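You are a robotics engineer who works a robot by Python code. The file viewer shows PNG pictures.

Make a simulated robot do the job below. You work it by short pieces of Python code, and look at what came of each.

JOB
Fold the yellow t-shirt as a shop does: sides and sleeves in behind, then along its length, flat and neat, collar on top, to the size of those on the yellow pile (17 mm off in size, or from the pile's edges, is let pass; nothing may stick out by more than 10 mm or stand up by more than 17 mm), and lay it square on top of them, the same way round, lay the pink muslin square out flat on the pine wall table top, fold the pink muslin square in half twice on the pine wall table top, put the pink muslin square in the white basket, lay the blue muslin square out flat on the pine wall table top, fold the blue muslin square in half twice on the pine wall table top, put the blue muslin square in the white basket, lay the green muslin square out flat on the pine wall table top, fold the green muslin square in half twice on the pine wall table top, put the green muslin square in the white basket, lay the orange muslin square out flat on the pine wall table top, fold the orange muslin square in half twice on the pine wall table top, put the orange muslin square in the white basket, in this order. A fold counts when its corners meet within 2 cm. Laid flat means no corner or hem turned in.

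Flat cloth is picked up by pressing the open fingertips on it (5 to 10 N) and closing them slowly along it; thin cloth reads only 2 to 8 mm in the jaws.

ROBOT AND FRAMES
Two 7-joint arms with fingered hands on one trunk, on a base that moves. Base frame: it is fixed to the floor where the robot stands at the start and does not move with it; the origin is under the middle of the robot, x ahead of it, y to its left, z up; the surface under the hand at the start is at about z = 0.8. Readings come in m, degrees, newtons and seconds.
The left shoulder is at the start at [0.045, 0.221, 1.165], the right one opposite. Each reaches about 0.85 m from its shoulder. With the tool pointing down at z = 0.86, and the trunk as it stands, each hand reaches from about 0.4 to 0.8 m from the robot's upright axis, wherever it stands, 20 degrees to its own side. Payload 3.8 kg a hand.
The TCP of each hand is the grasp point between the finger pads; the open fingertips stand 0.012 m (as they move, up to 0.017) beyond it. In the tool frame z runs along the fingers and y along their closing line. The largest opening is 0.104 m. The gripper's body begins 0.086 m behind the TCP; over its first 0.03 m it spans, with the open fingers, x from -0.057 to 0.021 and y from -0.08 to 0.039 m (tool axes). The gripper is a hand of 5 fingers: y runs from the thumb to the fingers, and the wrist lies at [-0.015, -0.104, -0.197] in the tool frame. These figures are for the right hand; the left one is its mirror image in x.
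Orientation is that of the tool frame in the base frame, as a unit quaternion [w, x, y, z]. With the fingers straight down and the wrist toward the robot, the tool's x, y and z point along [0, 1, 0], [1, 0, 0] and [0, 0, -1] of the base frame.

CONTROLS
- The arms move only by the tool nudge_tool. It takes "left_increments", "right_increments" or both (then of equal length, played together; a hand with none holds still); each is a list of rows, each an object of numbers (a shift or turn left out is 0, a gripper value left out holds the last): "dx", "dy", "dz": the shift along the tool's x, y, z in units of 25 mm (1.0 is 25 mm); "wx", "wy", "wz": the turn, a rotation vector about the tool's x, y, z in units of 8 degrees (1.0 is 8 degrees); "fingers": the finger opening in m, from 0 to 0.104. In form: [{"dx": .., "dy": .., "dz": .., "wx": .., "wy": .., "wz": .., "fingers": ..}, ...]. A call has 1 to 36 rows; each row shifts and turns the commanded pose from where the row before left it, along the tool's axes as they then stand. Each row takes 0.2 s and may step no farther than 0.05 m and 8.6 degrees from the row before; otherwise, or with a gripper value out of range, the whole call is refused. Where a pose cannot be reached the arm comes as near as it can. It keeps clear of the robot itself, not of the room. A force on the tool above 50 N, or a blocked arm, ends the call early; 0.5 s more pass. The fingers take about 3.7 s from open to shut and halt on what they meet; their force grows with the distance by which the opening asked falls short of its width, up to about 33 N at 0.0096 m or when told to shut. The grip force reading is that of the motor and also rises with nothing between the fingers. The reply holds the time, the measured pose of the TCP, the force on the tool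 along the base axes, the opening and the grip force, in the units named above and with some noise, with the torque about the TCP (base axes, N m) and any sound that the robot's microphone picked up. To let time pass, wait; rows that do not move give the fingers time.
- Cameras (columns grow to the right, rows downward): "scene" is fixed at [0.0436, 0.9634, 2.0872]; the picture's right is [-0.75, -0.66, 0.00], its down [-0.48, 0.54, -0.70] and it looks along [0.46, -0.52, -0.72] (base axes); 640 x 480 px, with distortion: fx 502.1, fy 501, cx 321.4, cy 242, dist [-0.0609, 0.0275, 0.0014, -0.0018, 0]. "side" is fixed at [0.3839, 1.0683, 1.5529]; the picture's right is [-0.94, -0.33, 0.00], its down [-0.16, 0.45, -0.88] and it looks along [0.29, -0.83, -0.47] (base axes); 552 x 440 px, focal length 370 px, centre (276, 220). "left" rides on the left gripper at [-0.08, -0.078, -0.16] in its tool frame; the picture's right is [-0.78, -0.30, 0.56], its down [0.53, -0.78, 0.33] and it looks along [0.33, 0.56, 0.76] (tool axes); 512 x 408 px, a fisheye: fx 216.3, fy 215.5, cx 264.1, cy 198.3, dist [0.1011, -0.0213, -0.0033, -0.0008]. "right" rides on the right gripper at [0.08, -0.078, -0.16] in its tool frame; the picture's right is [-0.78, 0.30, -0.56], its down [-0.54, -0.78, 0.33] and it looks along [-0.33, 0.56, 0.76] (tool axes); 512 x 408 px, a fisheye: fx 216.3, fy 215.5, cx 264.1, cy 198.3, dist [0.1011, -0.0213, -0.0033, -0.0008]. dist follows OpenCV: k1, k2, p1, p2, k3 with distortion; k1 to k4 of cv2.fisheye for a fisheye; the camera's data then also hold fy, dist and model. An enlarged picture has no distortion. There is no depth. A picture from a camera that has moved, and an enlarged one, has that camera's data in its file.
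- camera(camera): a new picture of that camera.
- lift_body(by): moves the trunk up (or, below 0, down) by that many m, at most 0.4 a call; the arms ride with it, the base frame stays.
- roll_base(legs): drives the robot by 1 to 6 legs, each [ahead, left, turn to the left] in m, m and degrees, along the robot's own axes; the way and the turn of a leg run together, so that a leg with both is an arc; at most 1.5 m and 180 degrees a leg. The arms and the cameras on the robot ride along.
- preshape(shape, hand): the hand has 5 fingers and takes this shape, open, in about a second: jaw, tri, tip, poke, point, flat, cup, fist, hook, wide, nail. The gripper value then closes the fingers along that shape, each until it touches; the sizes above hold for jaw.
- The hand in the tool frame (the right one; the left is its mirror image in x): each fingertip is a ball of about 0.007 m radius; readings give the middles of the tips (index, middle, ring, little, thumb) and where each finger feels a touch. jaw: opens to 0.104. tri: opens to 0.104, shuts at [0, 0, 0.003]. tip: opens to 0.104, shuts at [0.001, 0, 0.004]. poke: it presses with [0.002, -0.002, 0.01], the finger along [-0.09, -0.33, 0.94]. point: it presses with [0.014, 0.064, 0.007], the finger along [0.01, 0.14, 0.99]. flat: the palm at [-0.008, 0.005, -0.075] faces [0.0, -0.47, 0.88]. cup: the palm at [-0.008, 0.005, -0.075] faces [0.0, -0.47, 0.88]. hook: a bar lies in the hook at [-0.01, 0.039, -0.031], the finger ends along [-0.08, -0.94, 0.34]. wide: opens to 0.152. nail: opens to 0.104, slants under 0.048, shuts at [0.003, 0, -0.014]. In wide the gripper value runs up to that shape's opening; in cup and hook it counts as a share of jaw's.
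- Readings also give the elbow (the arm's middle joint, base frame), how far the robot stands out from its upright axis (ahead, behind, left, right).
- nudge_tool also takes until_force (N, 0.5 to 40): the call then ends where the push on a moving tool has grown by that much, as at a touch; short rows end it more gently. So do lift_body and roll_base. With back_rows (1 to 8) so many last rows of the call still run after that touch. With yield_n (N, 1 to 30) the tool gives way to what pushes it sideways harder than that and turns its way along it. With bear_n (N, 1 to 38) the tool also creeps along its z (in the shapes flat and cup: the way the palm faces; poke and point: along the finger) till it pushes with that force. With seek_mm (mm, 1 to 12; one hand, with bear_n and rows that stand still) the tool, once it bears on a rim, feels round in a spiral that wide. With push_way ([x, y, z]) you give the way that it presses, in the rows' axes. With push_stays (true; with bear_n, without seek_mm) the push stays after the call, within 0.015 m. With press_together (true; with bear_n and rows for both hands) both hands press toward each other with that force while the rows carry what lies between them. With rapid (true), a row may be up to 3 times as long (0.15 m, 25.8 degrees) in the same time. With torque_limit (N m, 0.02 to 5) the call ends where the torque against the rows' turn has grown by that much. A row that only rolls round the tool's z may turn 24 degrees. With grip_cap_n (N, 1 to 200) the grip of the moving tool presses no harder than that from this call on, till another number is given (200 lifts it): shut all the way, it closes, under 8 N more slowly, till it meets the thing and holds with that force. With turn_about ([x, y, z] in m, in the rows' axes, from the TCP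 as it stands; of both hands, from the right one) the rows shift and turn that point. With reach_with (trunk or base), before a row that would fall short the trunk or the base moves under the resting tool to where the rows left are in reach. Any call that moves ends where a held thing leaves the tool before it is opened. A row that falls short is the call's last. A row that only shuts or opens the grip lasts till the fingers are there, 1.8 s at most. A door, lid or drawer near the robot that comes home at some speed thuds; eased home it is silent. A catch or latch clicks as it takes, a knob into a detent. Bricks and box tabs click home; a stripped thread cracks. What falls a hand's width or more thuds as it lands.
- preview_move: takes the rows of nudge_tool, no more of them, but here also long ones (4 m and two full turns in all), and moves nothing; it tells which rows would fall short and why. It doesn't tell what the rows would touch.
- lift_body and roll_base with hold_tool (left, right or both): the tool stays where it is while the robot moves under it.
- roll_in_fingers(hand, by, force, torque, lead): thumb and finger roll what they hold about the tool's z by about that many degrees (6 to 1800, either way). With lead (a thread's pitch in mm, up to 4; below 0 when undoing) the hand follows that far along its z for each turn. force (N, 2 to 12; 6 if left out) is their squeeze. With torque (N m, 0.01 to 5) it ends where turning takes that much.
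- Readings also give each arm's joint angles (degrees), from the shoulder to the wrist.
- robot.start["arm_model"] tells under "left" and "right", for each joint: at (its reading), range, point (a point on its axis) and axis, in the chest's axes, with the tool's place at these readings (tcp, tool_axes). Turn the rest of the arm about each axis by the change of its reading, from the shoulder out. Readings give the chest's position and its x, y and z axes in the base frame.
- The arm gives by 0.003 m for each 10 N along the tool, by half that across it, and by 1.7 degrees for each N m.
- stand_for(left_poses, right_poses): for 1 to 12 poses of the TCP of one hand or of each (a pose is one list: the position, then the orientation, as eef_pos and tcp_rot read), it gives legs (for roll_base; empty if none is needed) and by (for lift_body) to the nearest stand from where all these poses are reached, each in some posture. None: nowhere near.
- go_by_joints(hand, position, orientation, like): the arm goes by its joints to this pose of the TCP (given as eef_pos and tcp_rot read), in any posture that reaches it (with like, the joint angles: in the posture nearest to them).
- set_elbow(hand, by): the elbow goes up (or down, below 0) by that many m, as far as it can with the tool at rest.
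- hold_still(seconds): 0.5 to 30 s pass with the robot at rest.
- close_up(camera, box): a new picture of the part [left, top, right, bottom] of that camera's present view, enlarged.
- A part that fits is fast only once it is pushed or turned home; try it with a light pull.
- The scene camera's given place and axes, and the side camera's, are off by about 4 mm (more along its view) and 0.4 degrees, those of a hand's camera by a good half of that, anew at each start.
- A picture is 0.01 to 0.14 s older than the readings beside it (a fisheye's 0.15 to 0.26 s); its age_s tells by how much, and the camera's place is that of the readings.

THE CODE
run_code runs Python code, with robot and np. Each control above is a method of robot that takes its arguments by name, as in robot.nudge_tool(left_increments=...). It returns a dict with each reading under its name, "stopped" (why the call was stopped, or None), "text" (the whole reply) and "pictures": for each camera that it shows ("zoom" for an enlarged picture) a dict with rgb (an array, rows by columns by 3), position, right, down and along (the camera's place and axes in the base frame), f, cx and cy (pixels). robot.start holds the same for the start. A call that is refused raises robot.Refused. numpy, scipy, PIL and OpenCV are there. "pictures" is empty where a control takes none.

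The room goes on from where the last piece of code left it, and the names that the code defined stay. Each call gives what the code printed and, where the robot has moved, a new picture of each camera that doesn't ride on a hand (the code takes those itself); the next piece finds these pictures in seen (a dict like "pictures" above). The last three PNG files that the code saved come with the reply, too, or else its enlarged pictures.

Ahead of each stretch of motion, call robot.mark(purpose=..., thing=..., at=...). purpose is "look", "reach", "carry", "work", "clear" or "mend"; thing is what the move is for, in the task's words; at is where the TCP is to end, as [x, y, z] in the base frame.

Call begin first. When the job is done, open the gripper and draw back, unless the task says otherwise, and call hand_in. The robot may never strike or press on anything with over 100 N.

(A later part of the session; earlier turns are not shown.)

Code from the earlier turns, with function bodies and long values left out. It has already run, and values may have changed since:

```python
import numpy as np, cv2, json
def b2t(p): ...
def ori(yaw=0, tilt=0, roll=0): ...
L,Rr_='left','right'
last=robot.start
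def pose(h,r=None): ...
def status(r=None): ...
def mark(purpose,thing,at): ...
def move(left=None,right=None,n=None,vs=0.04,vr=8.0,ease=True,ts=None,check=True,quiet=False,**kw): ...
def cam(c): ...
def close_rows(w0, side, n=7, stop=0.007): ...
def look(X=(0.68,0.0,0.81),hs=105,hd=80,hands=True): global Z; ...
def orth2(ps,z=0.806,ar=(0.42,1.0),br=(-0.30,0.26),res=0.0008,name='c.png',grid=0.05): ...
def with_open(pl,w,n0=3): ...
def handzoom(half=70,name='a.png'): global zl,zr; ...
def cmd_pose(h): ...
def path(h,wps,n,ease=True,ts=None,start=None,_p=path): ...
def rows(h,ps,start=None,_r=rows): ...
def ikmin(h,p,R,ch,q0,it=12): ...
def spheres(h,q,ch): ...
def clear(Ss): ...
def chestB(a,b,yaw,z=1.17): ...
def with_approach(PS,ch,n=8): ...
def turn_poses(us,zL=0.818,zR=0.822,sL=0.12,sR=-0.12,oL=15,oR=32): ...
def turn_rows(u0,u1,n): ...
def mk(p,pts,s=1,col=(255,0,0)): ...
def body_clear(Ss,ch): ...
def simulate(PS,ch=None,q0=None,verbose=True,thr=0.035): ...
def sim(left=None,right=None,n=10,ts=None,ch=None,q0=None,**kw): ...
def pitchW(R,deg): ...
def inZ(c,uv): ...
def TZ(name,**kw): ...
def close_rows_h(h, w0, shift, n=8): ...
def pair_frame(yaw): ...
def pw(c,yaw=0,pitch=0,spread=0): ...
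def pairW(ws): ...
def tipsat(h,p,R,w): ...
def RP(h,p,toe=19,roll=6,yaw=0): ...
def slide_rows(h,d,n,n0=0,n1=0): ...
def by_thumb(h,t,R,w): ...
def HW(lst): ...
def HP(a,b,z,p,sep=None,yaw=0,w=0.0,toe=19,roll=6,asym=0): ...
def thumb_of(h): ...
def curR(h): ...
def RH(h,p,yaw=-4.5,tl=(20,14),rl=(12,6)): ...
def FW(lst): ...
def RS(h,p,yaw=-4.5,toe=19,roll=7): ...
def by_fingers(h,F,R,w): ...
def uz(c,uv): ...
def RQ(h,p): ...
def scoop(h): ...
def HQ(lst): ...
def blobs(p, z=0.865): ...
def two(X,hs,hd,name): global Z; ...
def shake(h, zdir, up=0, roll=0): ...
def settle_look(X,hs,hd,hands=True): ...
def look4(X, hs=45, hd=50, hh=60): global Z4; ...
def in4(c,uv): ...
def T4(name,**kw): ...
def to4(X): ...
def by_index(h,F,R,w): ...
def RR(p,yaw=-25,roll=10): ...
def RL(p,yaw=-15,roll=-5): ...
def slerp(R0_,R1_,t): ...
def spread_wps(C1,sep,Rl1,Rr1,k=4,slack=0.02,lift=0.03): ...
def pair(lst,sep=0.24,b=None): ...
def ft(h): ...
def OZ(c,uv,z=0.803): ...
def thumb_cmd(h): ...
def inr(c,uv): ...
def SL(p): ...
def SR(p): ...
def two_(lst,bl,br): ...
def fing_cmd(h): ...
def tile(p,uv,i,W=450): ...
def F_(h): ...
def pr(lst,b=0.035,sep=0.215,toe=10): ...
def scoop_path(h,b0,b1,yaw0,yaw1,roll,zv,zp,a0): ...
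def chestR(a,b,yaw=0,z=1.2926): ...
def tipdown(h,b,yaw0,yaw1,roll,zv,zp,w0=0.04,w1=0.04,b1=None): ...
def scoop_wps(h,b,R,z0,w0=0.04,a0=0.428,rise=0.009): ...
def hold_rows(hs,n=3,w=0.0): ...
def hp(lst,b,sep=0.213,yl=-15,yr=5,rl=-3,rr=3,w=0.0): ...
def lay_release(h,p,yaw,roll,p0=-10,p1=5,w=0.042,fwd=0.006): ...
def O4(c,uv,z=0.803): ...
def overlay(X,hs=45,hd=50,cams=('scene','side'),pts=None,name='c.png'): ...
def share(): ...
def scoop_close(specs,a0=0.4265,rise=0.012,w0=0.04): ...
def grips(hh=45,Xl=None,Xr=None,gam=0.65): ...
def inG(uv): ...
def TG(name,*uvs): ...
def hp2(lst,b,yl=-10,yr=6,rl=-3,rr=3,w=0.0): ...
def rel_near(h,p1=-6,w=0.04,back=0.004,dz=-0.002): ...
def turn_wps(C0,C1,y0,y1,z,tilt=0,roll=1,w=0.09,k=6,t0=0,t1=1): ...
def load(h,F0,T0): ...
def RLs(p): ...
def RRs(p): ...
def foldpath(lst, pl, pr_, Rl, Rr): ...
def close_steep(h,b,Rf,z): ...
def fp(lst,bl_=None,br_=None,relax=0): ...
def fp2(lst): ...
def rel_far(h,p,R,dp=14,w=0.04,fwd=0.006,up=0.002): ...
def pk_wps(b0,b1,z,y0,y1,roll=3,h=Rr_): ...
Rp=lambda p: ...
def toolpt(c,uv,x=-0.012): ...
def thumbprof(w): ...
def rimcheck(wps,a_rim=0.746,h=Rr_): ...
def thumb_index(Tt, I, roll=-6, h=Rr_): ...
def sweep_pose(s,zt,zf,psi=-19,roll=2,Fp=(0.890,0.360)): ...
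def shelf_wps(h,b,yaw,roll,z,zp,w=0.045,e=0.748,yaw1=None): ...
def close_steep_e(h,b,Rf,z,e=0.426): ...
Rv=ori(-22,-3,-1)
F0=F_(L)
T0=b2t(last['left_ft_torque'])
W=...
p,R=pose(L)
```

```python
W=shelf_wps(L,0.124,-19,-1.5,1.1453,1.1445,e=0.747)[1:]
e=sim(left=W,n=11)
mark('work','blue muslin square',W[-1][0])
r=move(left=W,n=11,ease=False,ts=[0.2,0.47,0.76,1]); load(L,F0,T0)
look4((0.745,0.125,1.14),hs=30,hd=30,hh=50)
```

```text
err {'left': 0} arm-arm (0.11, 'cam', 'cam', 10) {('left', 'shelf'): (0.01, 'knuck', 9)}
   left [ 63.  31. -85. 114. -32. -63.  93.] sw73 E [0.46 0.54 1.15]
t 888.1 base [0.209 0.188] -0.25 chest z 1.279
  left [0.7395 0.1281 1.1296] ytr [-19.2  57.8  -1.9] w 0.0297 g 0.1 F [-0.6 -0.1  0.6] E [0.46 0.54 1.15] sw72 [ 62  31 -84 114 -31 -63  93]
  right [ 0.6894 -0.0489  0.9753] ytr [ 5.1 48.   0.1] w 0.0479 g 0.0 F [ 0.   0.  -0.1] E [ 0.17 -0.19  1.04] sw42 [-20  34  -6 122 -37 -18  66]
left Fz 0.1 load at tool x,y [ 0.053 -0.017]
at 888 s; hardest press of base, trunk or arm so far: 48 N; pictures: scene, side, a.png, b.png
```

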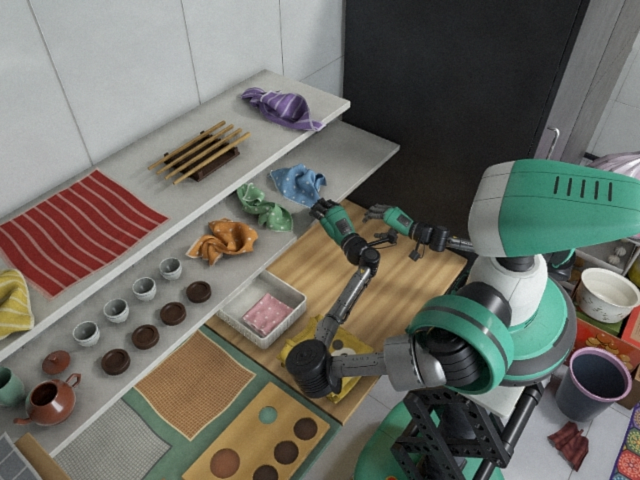

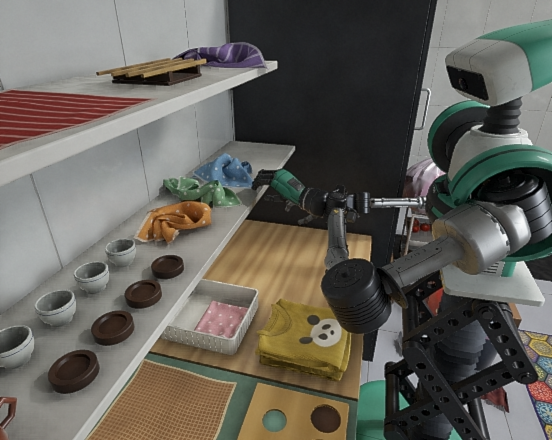

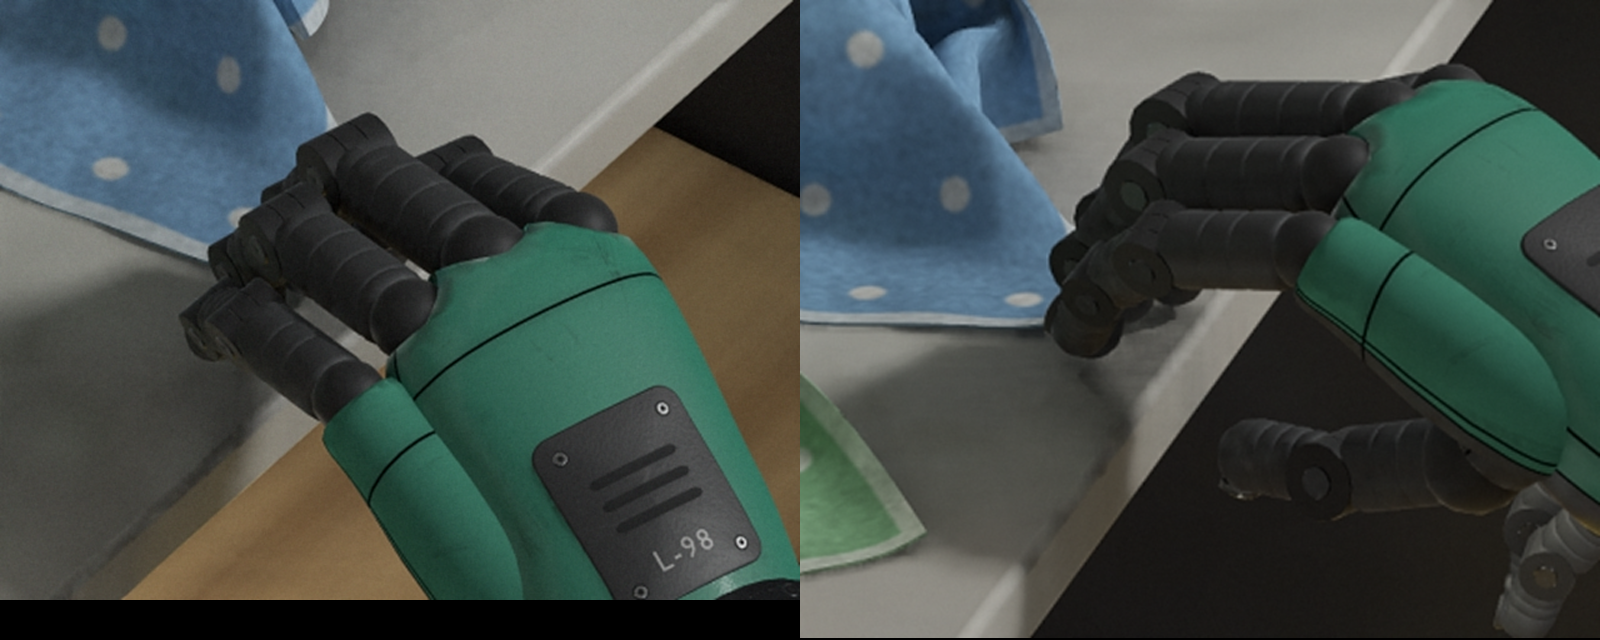

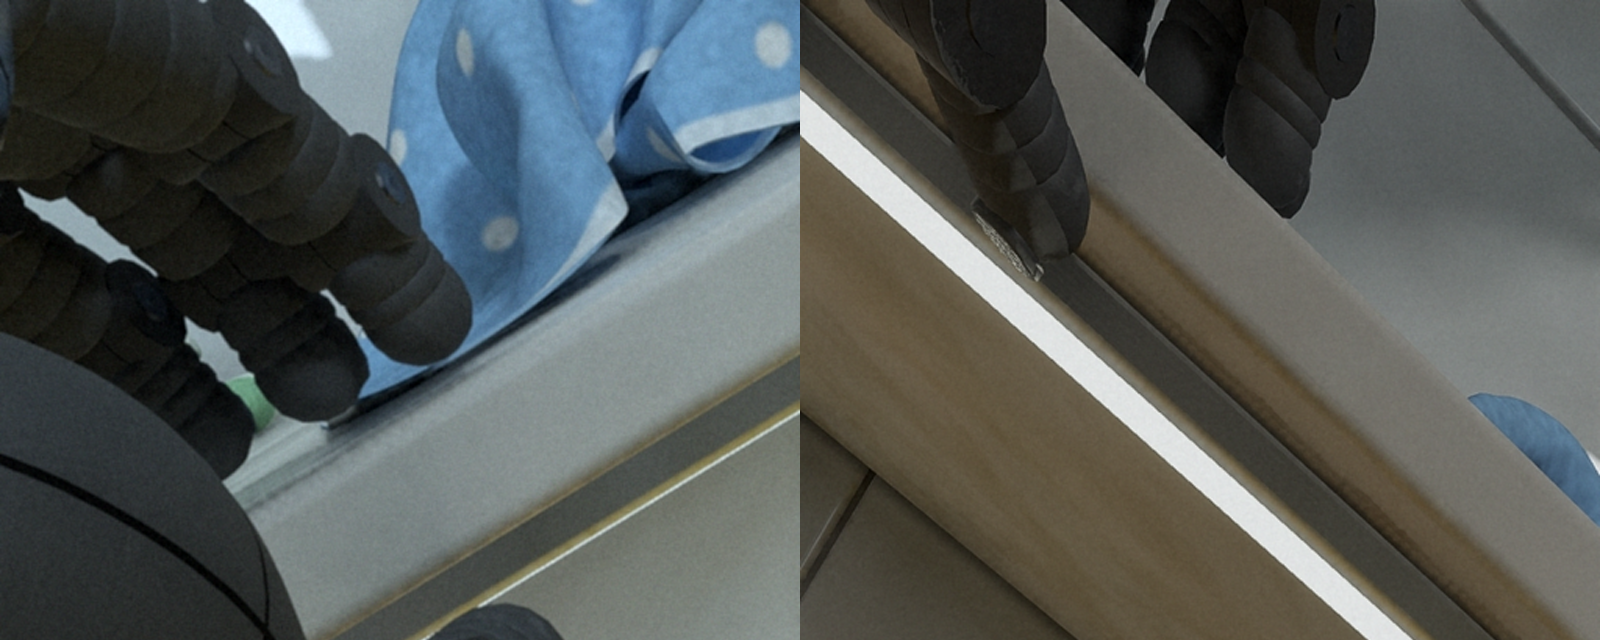

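```python
Rs_=lambda p: ori(-19,p,-1.5)
W=[by_fingers(L,(0.756,0.124,1.158),Rs_(53),0.04),by_fingers(L,(0.772,0.124,1.168),Rs_(46),0.055),by_fingers(L,(0.781,0.124,1.166),Rs_(42),0.064)]
for w_ in W: print(tipsat(L,*w_)[4])
mark('mend','blue muslin square',W[-1][0])
r=move(left=W,n=7)
look4((0.77,0.125,1.14),hs=30,hd=30,hh=50)
```

```text
[0.723 0.134 1.115]
[0.724 0.139 1.119]
[0.724 0.142 1.115]
t 890.3 base [0.209 0.188] -0.25 chest z 1.279
  left [0.7504 0.1337 1.1431] ytr [-18.9  41.9  -1.2] w 0.0619 g 0.1 F [-0.6 -0.2  0.6] E [0.48 0.54 1.19] sw75 [ 71  31 -80 114   0 -64  78]
  right [ 0.6895 -0.0489  0.9754] ytr [ 5.1 48.   0.1] w 0.0479 g 0.0 F [ 0.   0.  -0.1] E [ 0.17 -0.19  1.04] sw42 [-20  34  -6 122 -37 -18  66]
at 890 s; hardest press of base, trunk or arm so far: 48 N; pictures: scene, side, a.png, b.png
```

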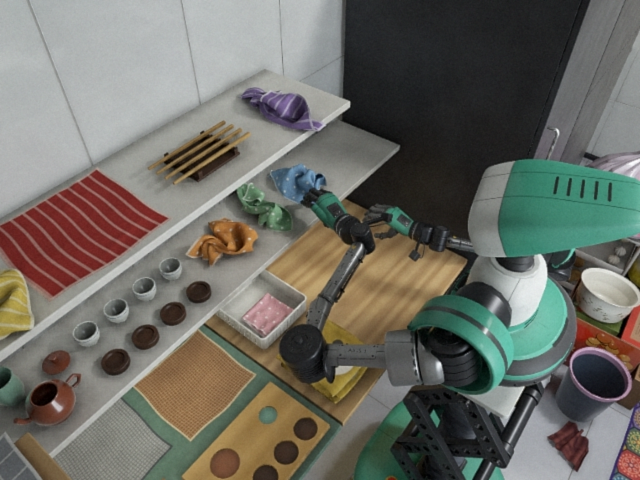

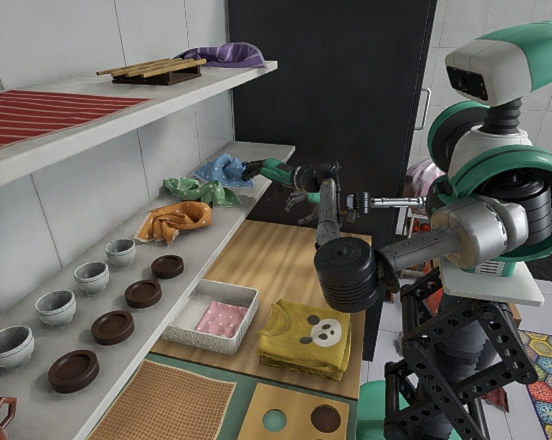

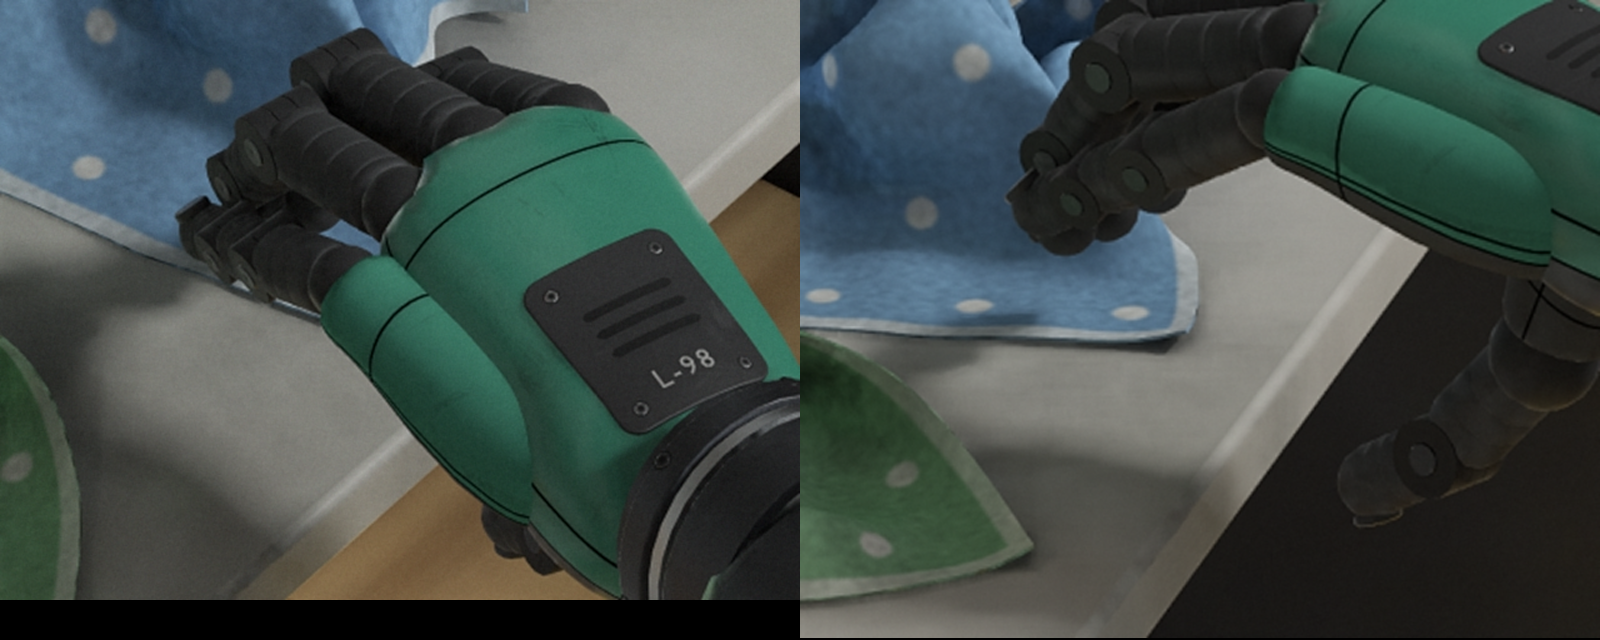

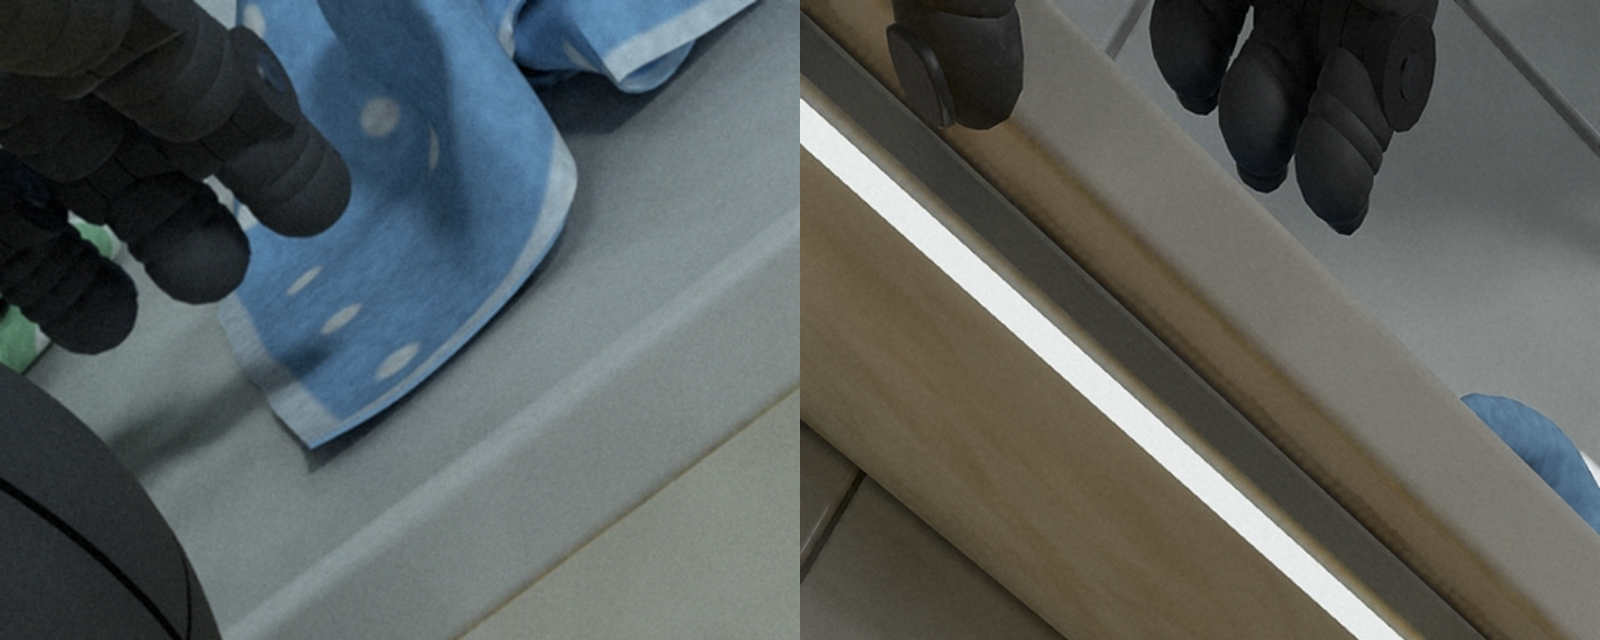

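```python
T4('P',side=(1185,337),left=(310,448)); T4('dot',side=(1130,312),left=(398,361)); T4('hem',side=(1195,255),left=(575,185)); T4('idx',side=(1160,190),left=(293,180))
p,R=pose(L); print((np.array(last['left_fingertips'])@R.T+p).round(4))
O4('side',(1185,337),1.145);O4('side',(1198,290),1.145);O4('side',(1000,335),1.143);O4('side',(1270,380),1.14);O4('side',(1390,235),1.14)
```

```text
P [0.7693 0.1377 1.1423] [array([0.9, 2.1]), array([-1. , -3.1])]
dot [0.7863 0.1228 1.1393] [array([1.3, 4. ]), array([-1.9, -5.5])]
hem [0.7829 0.0902 1.1424] [array([-0.5, -4.4]), array([2.4, 6.3])]
idx [0.7802 0.1193 1.1679] [array([ 0.1, -1.4]), array([0.8, 2. ])]
[[0.7781 0.1183 1.1665]
 [0.7836 0.1348 1.1665]
 [0.7866 0.1519 1.1686]
 [0.7854 0.1668 1.1791]
 [0.7244 0.1415 1.1133]]
side (1185, 337) [0.7679 0.1422 1.145 ]
side (1198, 290) [0.773  0.1177 1.145 ]
side (1000, 335) [0.8069 0.1469 1.143 ]
side (1270, 380) [0.7479 0.1478 1.14  ]
side (1390, 235) [0.7457 0.0659 1.14  ]
at 890 s; hardest press of base, trunk or arm so far: 48 N; pictures: none, as the robot has not moved
```

```python
W=[by_fingers(L,(0.795,0.119,1.163),Rs_(42),0.076),by_fingers(L,(0.796,0.118,1.1428),Rs_(42),0.076)]
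mark('mend','blue muslin square',W[-1][0]); F0=F_(L); T0=b2t(last['left_ft_torque'])
r=move(left=W,n=6); load(L,F0,T0)
look4((0.775,0.125,1.14),hs=30,hd=30,hh=50)
```

```text
t 891.9 base [0.209 0.188] -0.25 chest z 1.279
  left [0.7611 0.1286 1.1164] ytr [-18.9  42.1  -1.6] w 0.0749 g 0.1 F [-0.3  0.3  1.9] E [0.48 0.53 1.18] sw74 [ 68  29 -80 110  -5 -61  80]
  right [ 0.6892 -0.0488  0.9755] ytr [ 5.1 48.   0.1] w 0.0479 g 0.0 F [ 0.   0.  -0.1] E [ 0.17 -0.19  1.04] sw42 [-20  34  -6 122 -37 -18  66]
left Fz 1.3 load at tool x,y [-0.004  0.012]
at 892 s; hardest press of base, trunk or arm so far: 48 N; pictures: scene, side, a.png, b.png
```

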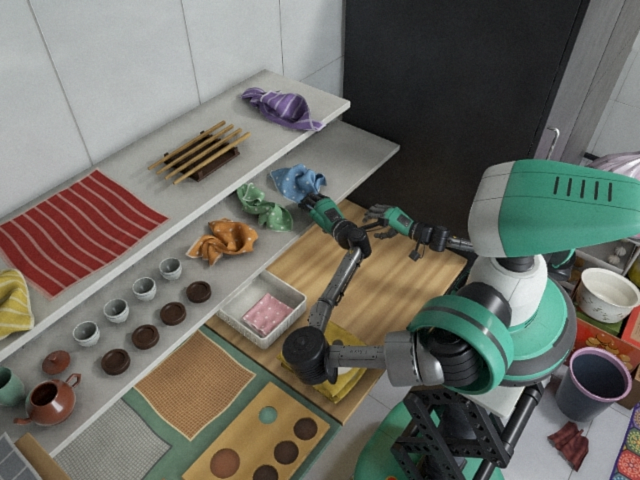

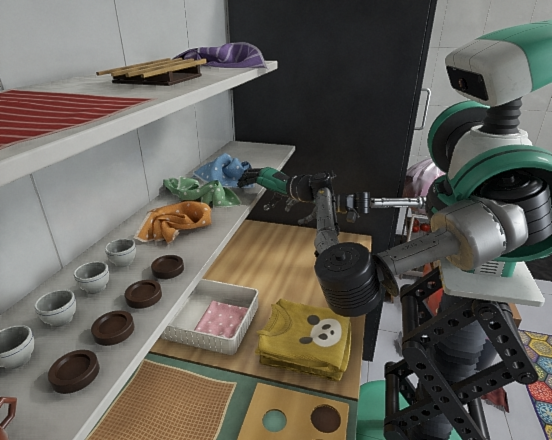

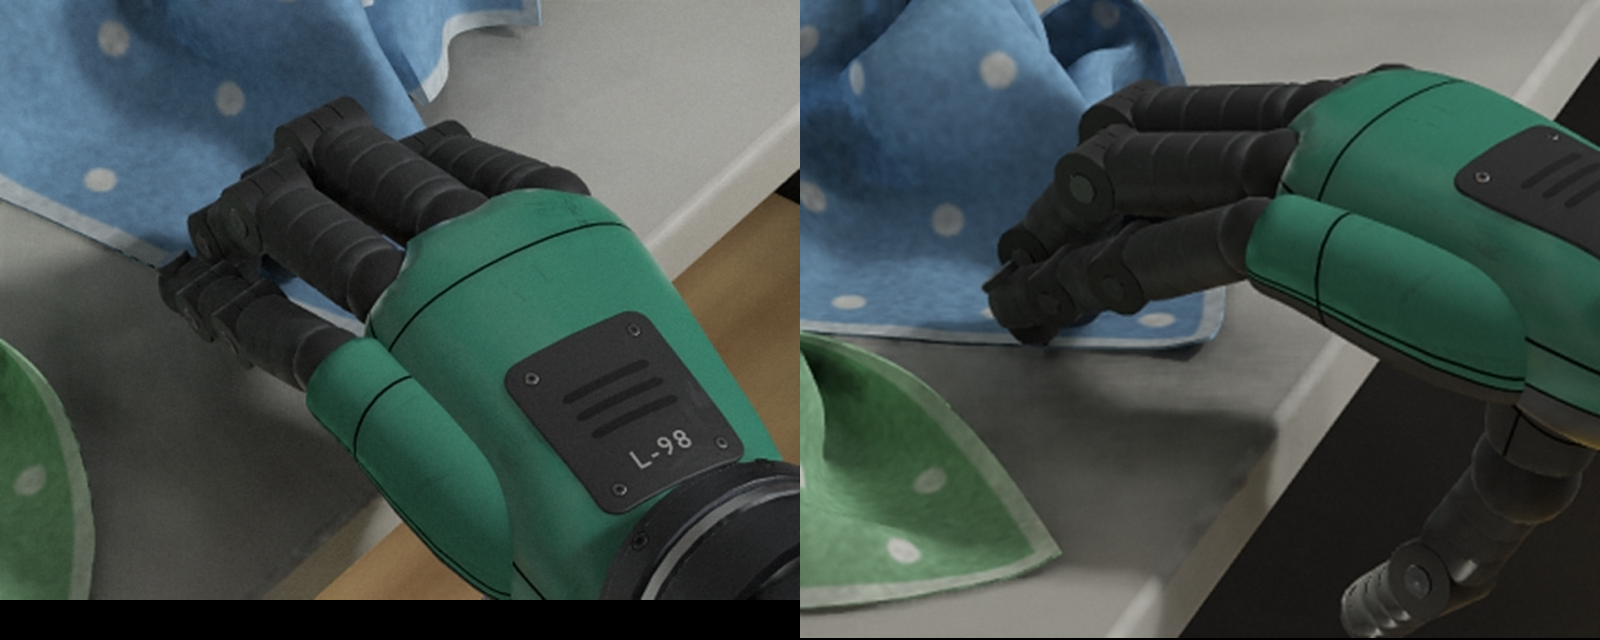

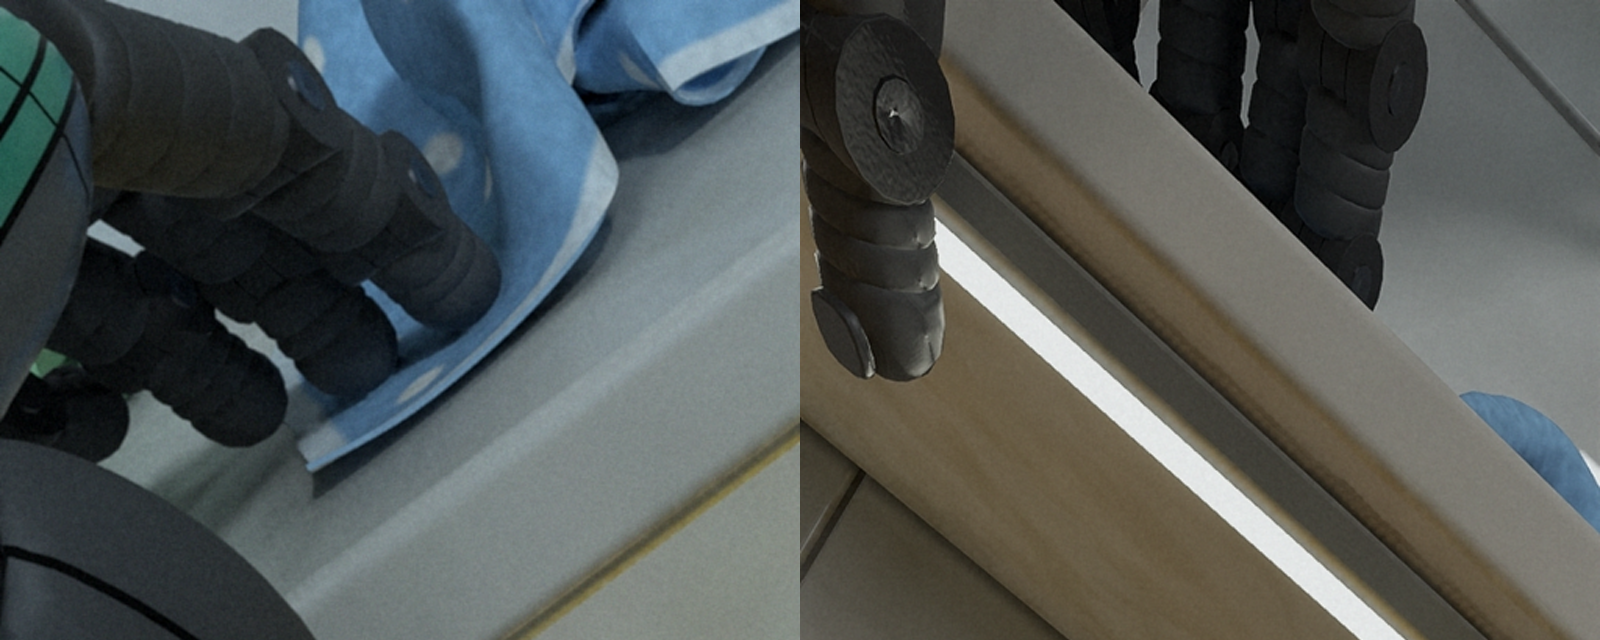

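```python
zs=1.1414
W=[by_fingers(L,(0.7945,0.118,zs),Rs_(42),0.074),by_fingers(L,(0.783,0.118,zs),Rs_(46),0.062),by_fingers(L,(0.768,0.118,zs),Rs_(52),0.047),by_fingers(L,(0.754,0.118,zs),Rs_(58),0.03)]
mark('work','blue muslin square',W[-1][0])
r=move(left=W,n=11,ease=False,ts=[0.15,0.4,0.7,1]); load(L,F0,T0)
look4((0.745,0.125,1.14),hs=30,hd=30,hh=50)
```

```text
t 894.6 base [0.209 0.188] -0.25 chest z 1.279
  left [0.7396 0.122  1.1245] ytr [-19.3  58.1  -1.7] w 0.0448 g 0.1 F [-0.6  0.   1.9] E [0.46 0.53 1.14] sw71 [ 61  30 -84 113 -33 -62  92]
  right [ 0.6893 -0.0489  0.9755] ytr [ 5.1 48.   0.1] w 0.0479 g 0.0 F [ 0.1 -0.1 -0.1] E [ 0.17 -0.19  1.04] sw42 [-20  34  -6 122 -37 -18  66]
left Fz 1.3 load at tool x,y [0.011 0.007]
at 896 s; hardest press of base, trunk or arm so far: 48 N; pictures: scene, side, a.png, b.png
```

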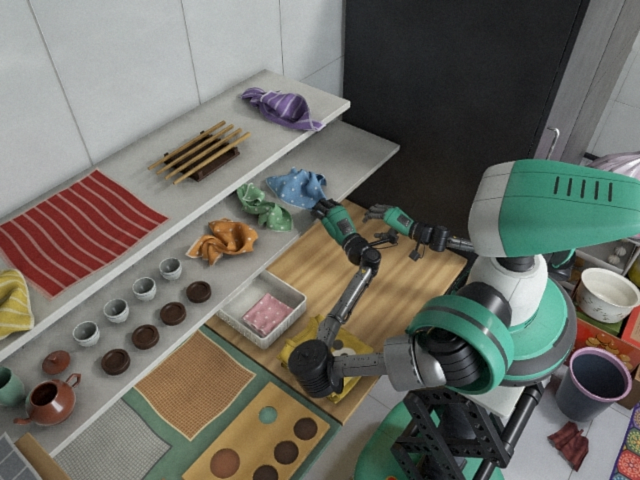

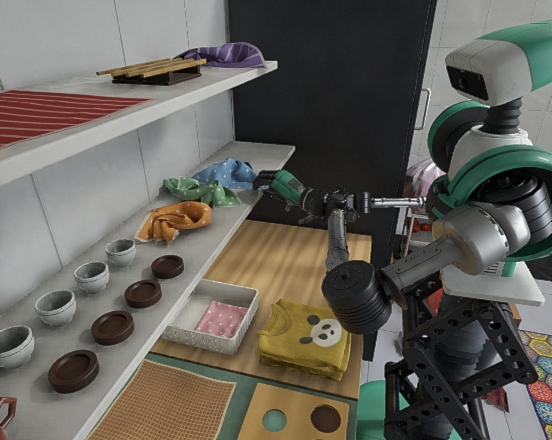

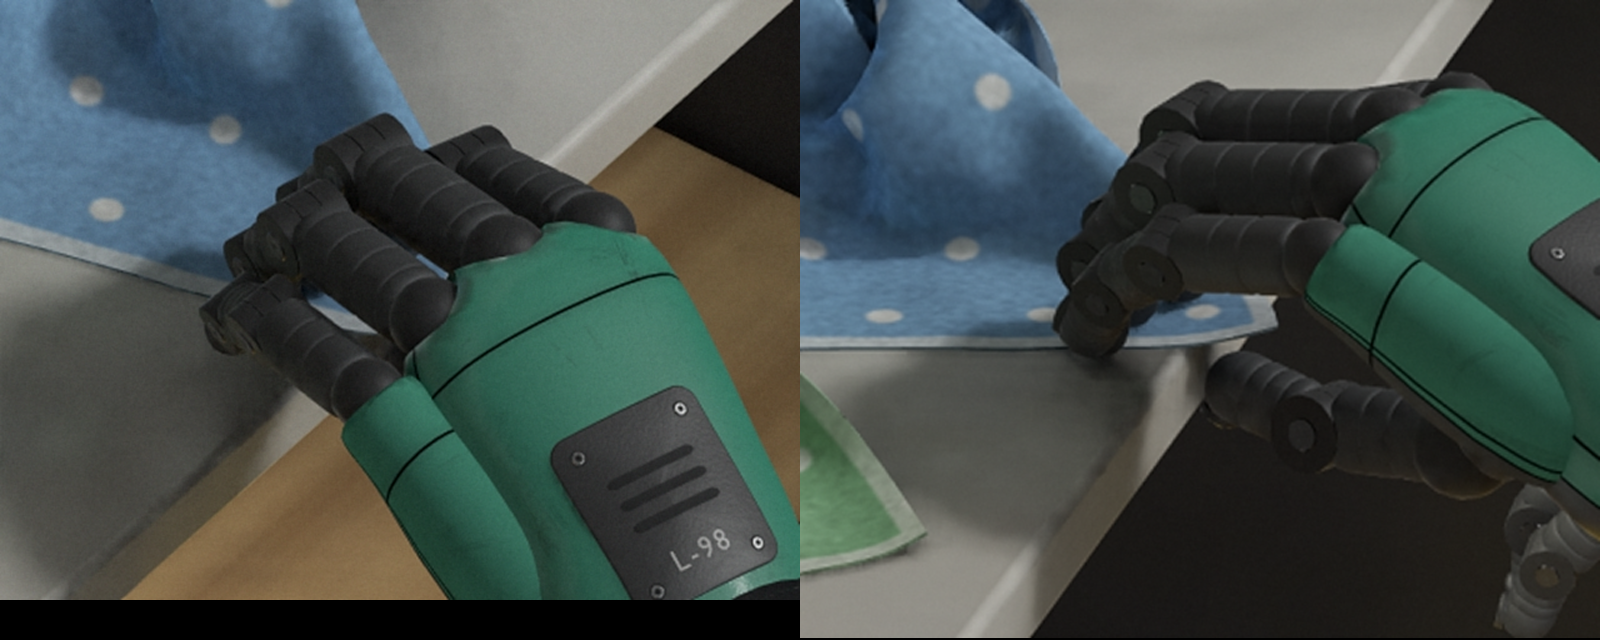

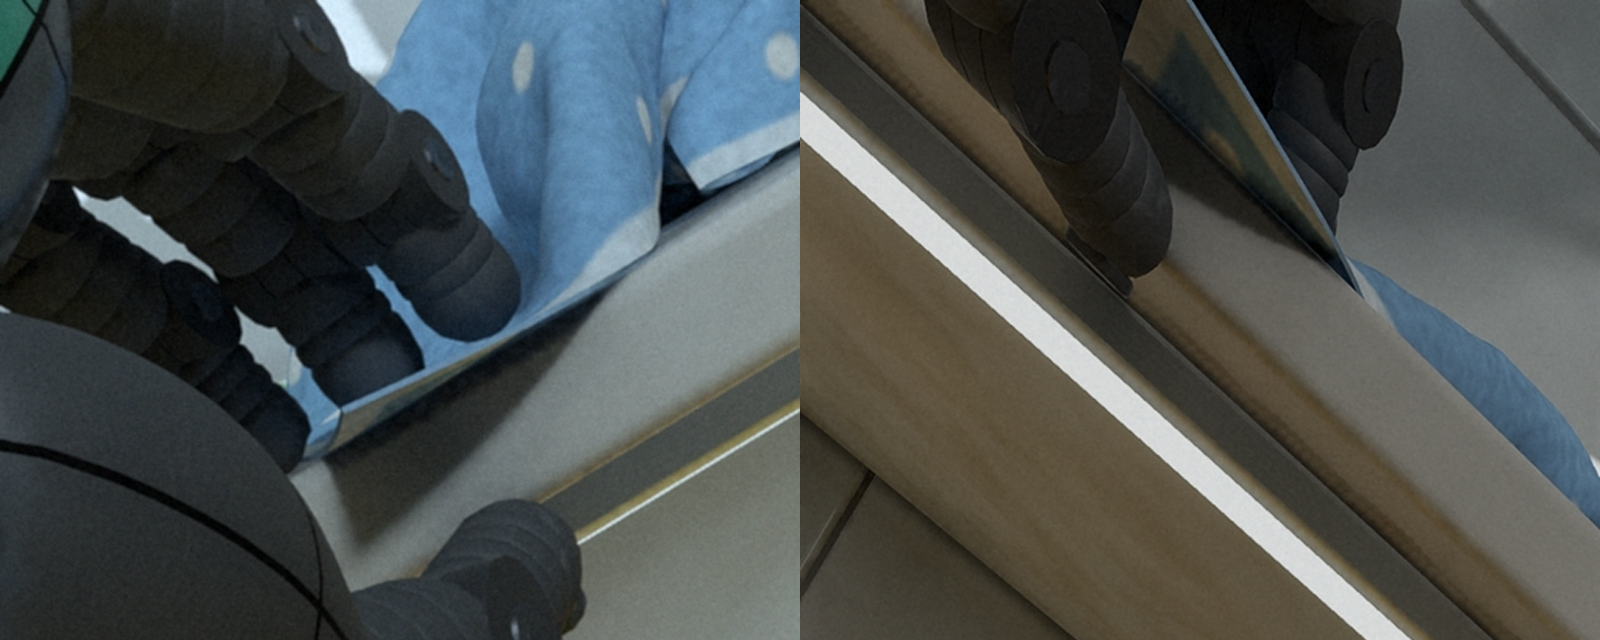

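```python
status()
```

```text
t 894.6 base [0.209 0.188] -0.25 chest z 1.279
  left [0.7396 0.122  1.1245] ytr [-19.3  58.1  -1.7] w 0.0448 g 0.1 F [-0.6  0.   1.9] E [0.46 0.53 1.14] sw71 [ 61  30 -84 113 -33 -62  92]
  right [ 0.6893 -0.0489  0.9755] ytr [ 5.1 48.   0.1] w 0.0479 g 0.0 F [ 0.1 -0.1 -0.1] E [ 0.17 -0.19  1.04] sw42 [-20  34  -6 122 -37 -18  66]
at 896 s; hardest press of base, trunk or arm so far: 48 N; pictures: none, as the robot has not moved
```

```python
look4((0.745,0.118,1.138),hs=50,hd=60,hh=70)
print(zs, Rs_(58).round(2))
```

```text
1.1414 [[ 0.33  0.51  0.8 ]
 [ 0.95 -0.15 -0.29]
 [-0.03  0.85 -0.53]]
at 896 s; hardest press of base, trunk or arm so far: 48 N; pictures: a.png, b.png
```

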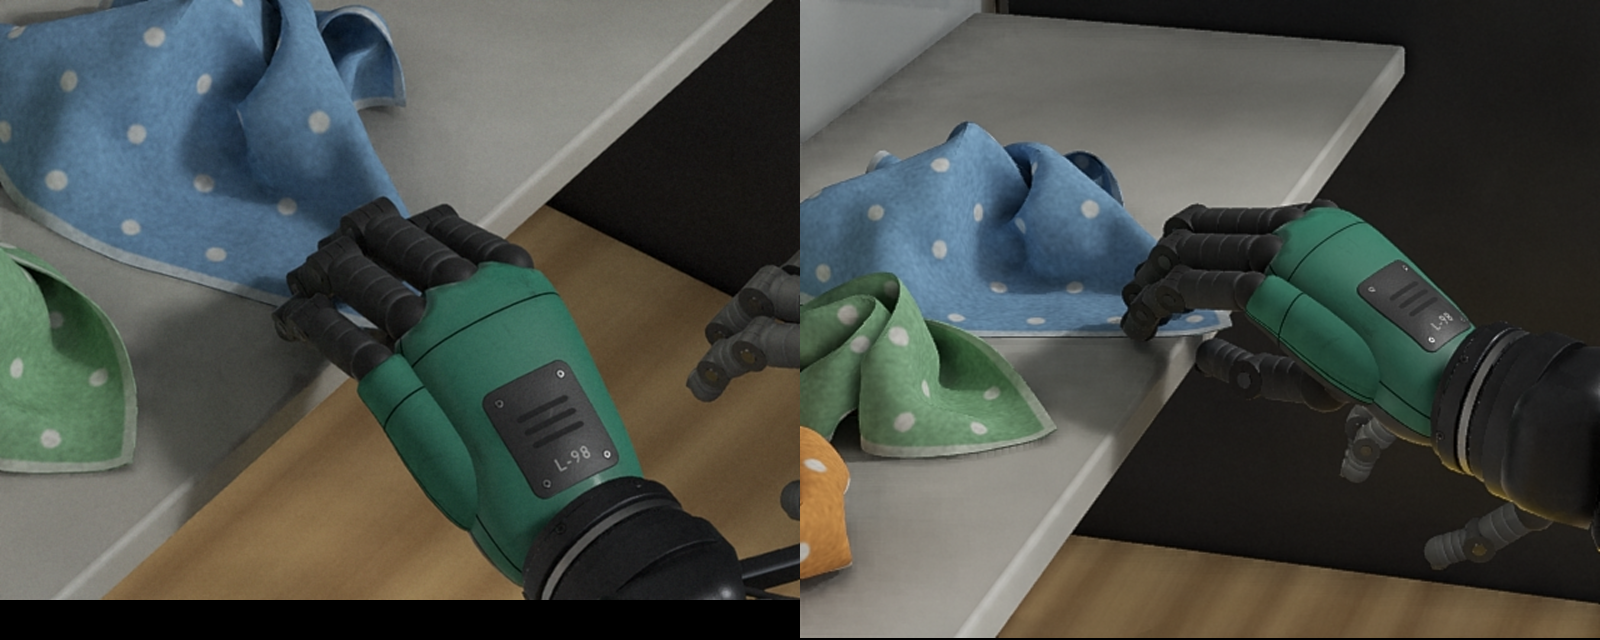

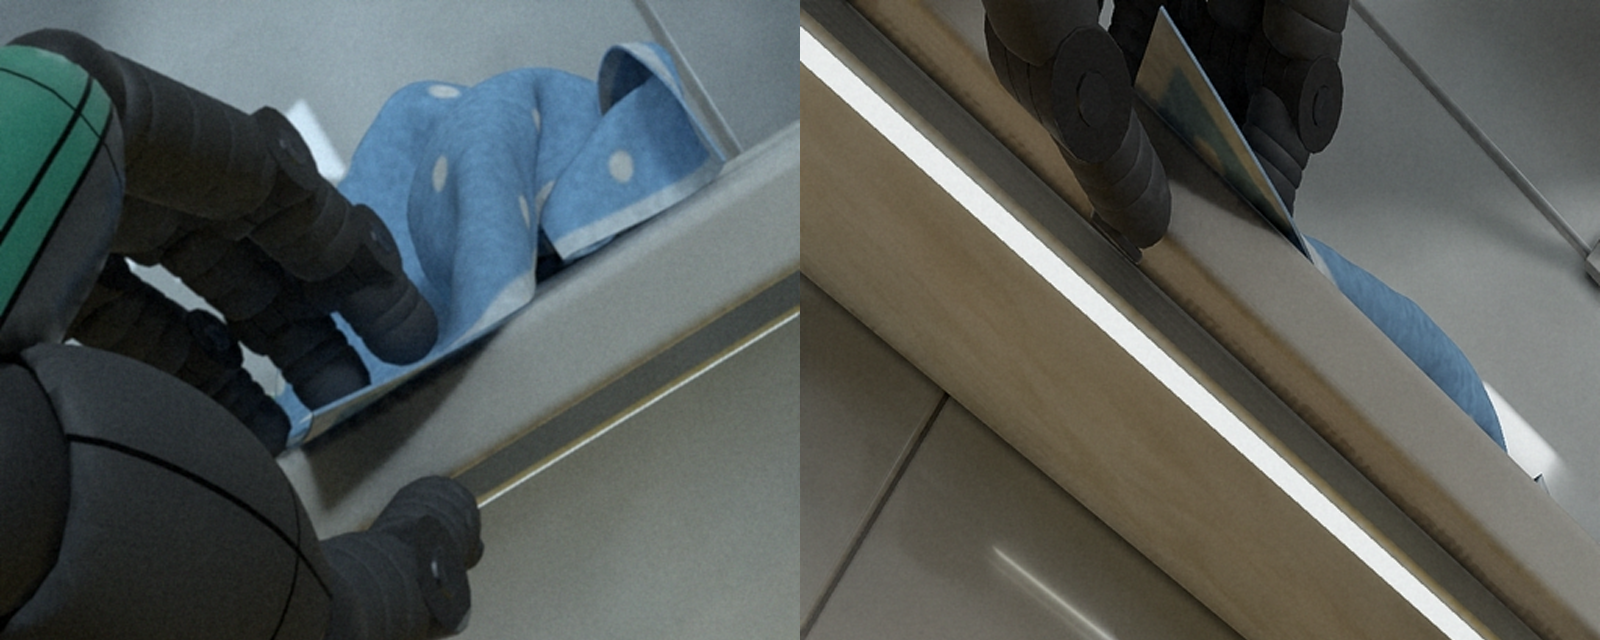

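```python
w=close_steep_e(L,0.118,Rs_,zs,e=0.747); w=w+[w[-1]]
mark('reach','blue muslin square',w[-1][0])
r=move(left=w,n=12,ease=False,ts=[2/12,4/12,6/12,8/12,10/12,1])
look4((0.74,0.118,1.145),hs=50,hd=60,hh=70)
```

```text
t 898.5 base [0.209 0.188] -0.25 chest z 1.279
  left [0.7385 0.1207 1.1507] ytr [-18.7  50.   -1.6] w 0.0 g 14.1 F [-0.5 -0.3  0.7] E [0.47 0.53 1.17] sw72 [ 67  29 -80 116 -14 -66  83]
  right [ 0.6894 -0.0489  0.9754] ytr [ 5.1 48.   0.1] w 0.0479 g 0.1 F [ 0.1 -0.1  0.1] E [ 0.17 -0.19  1.04] sw42 [-20  34  -6 122 -37 -18  66]
at 899 s; hardest press of base, trunk or arm so far: 48 N; pictures: scene, side, a.png, b.png
```

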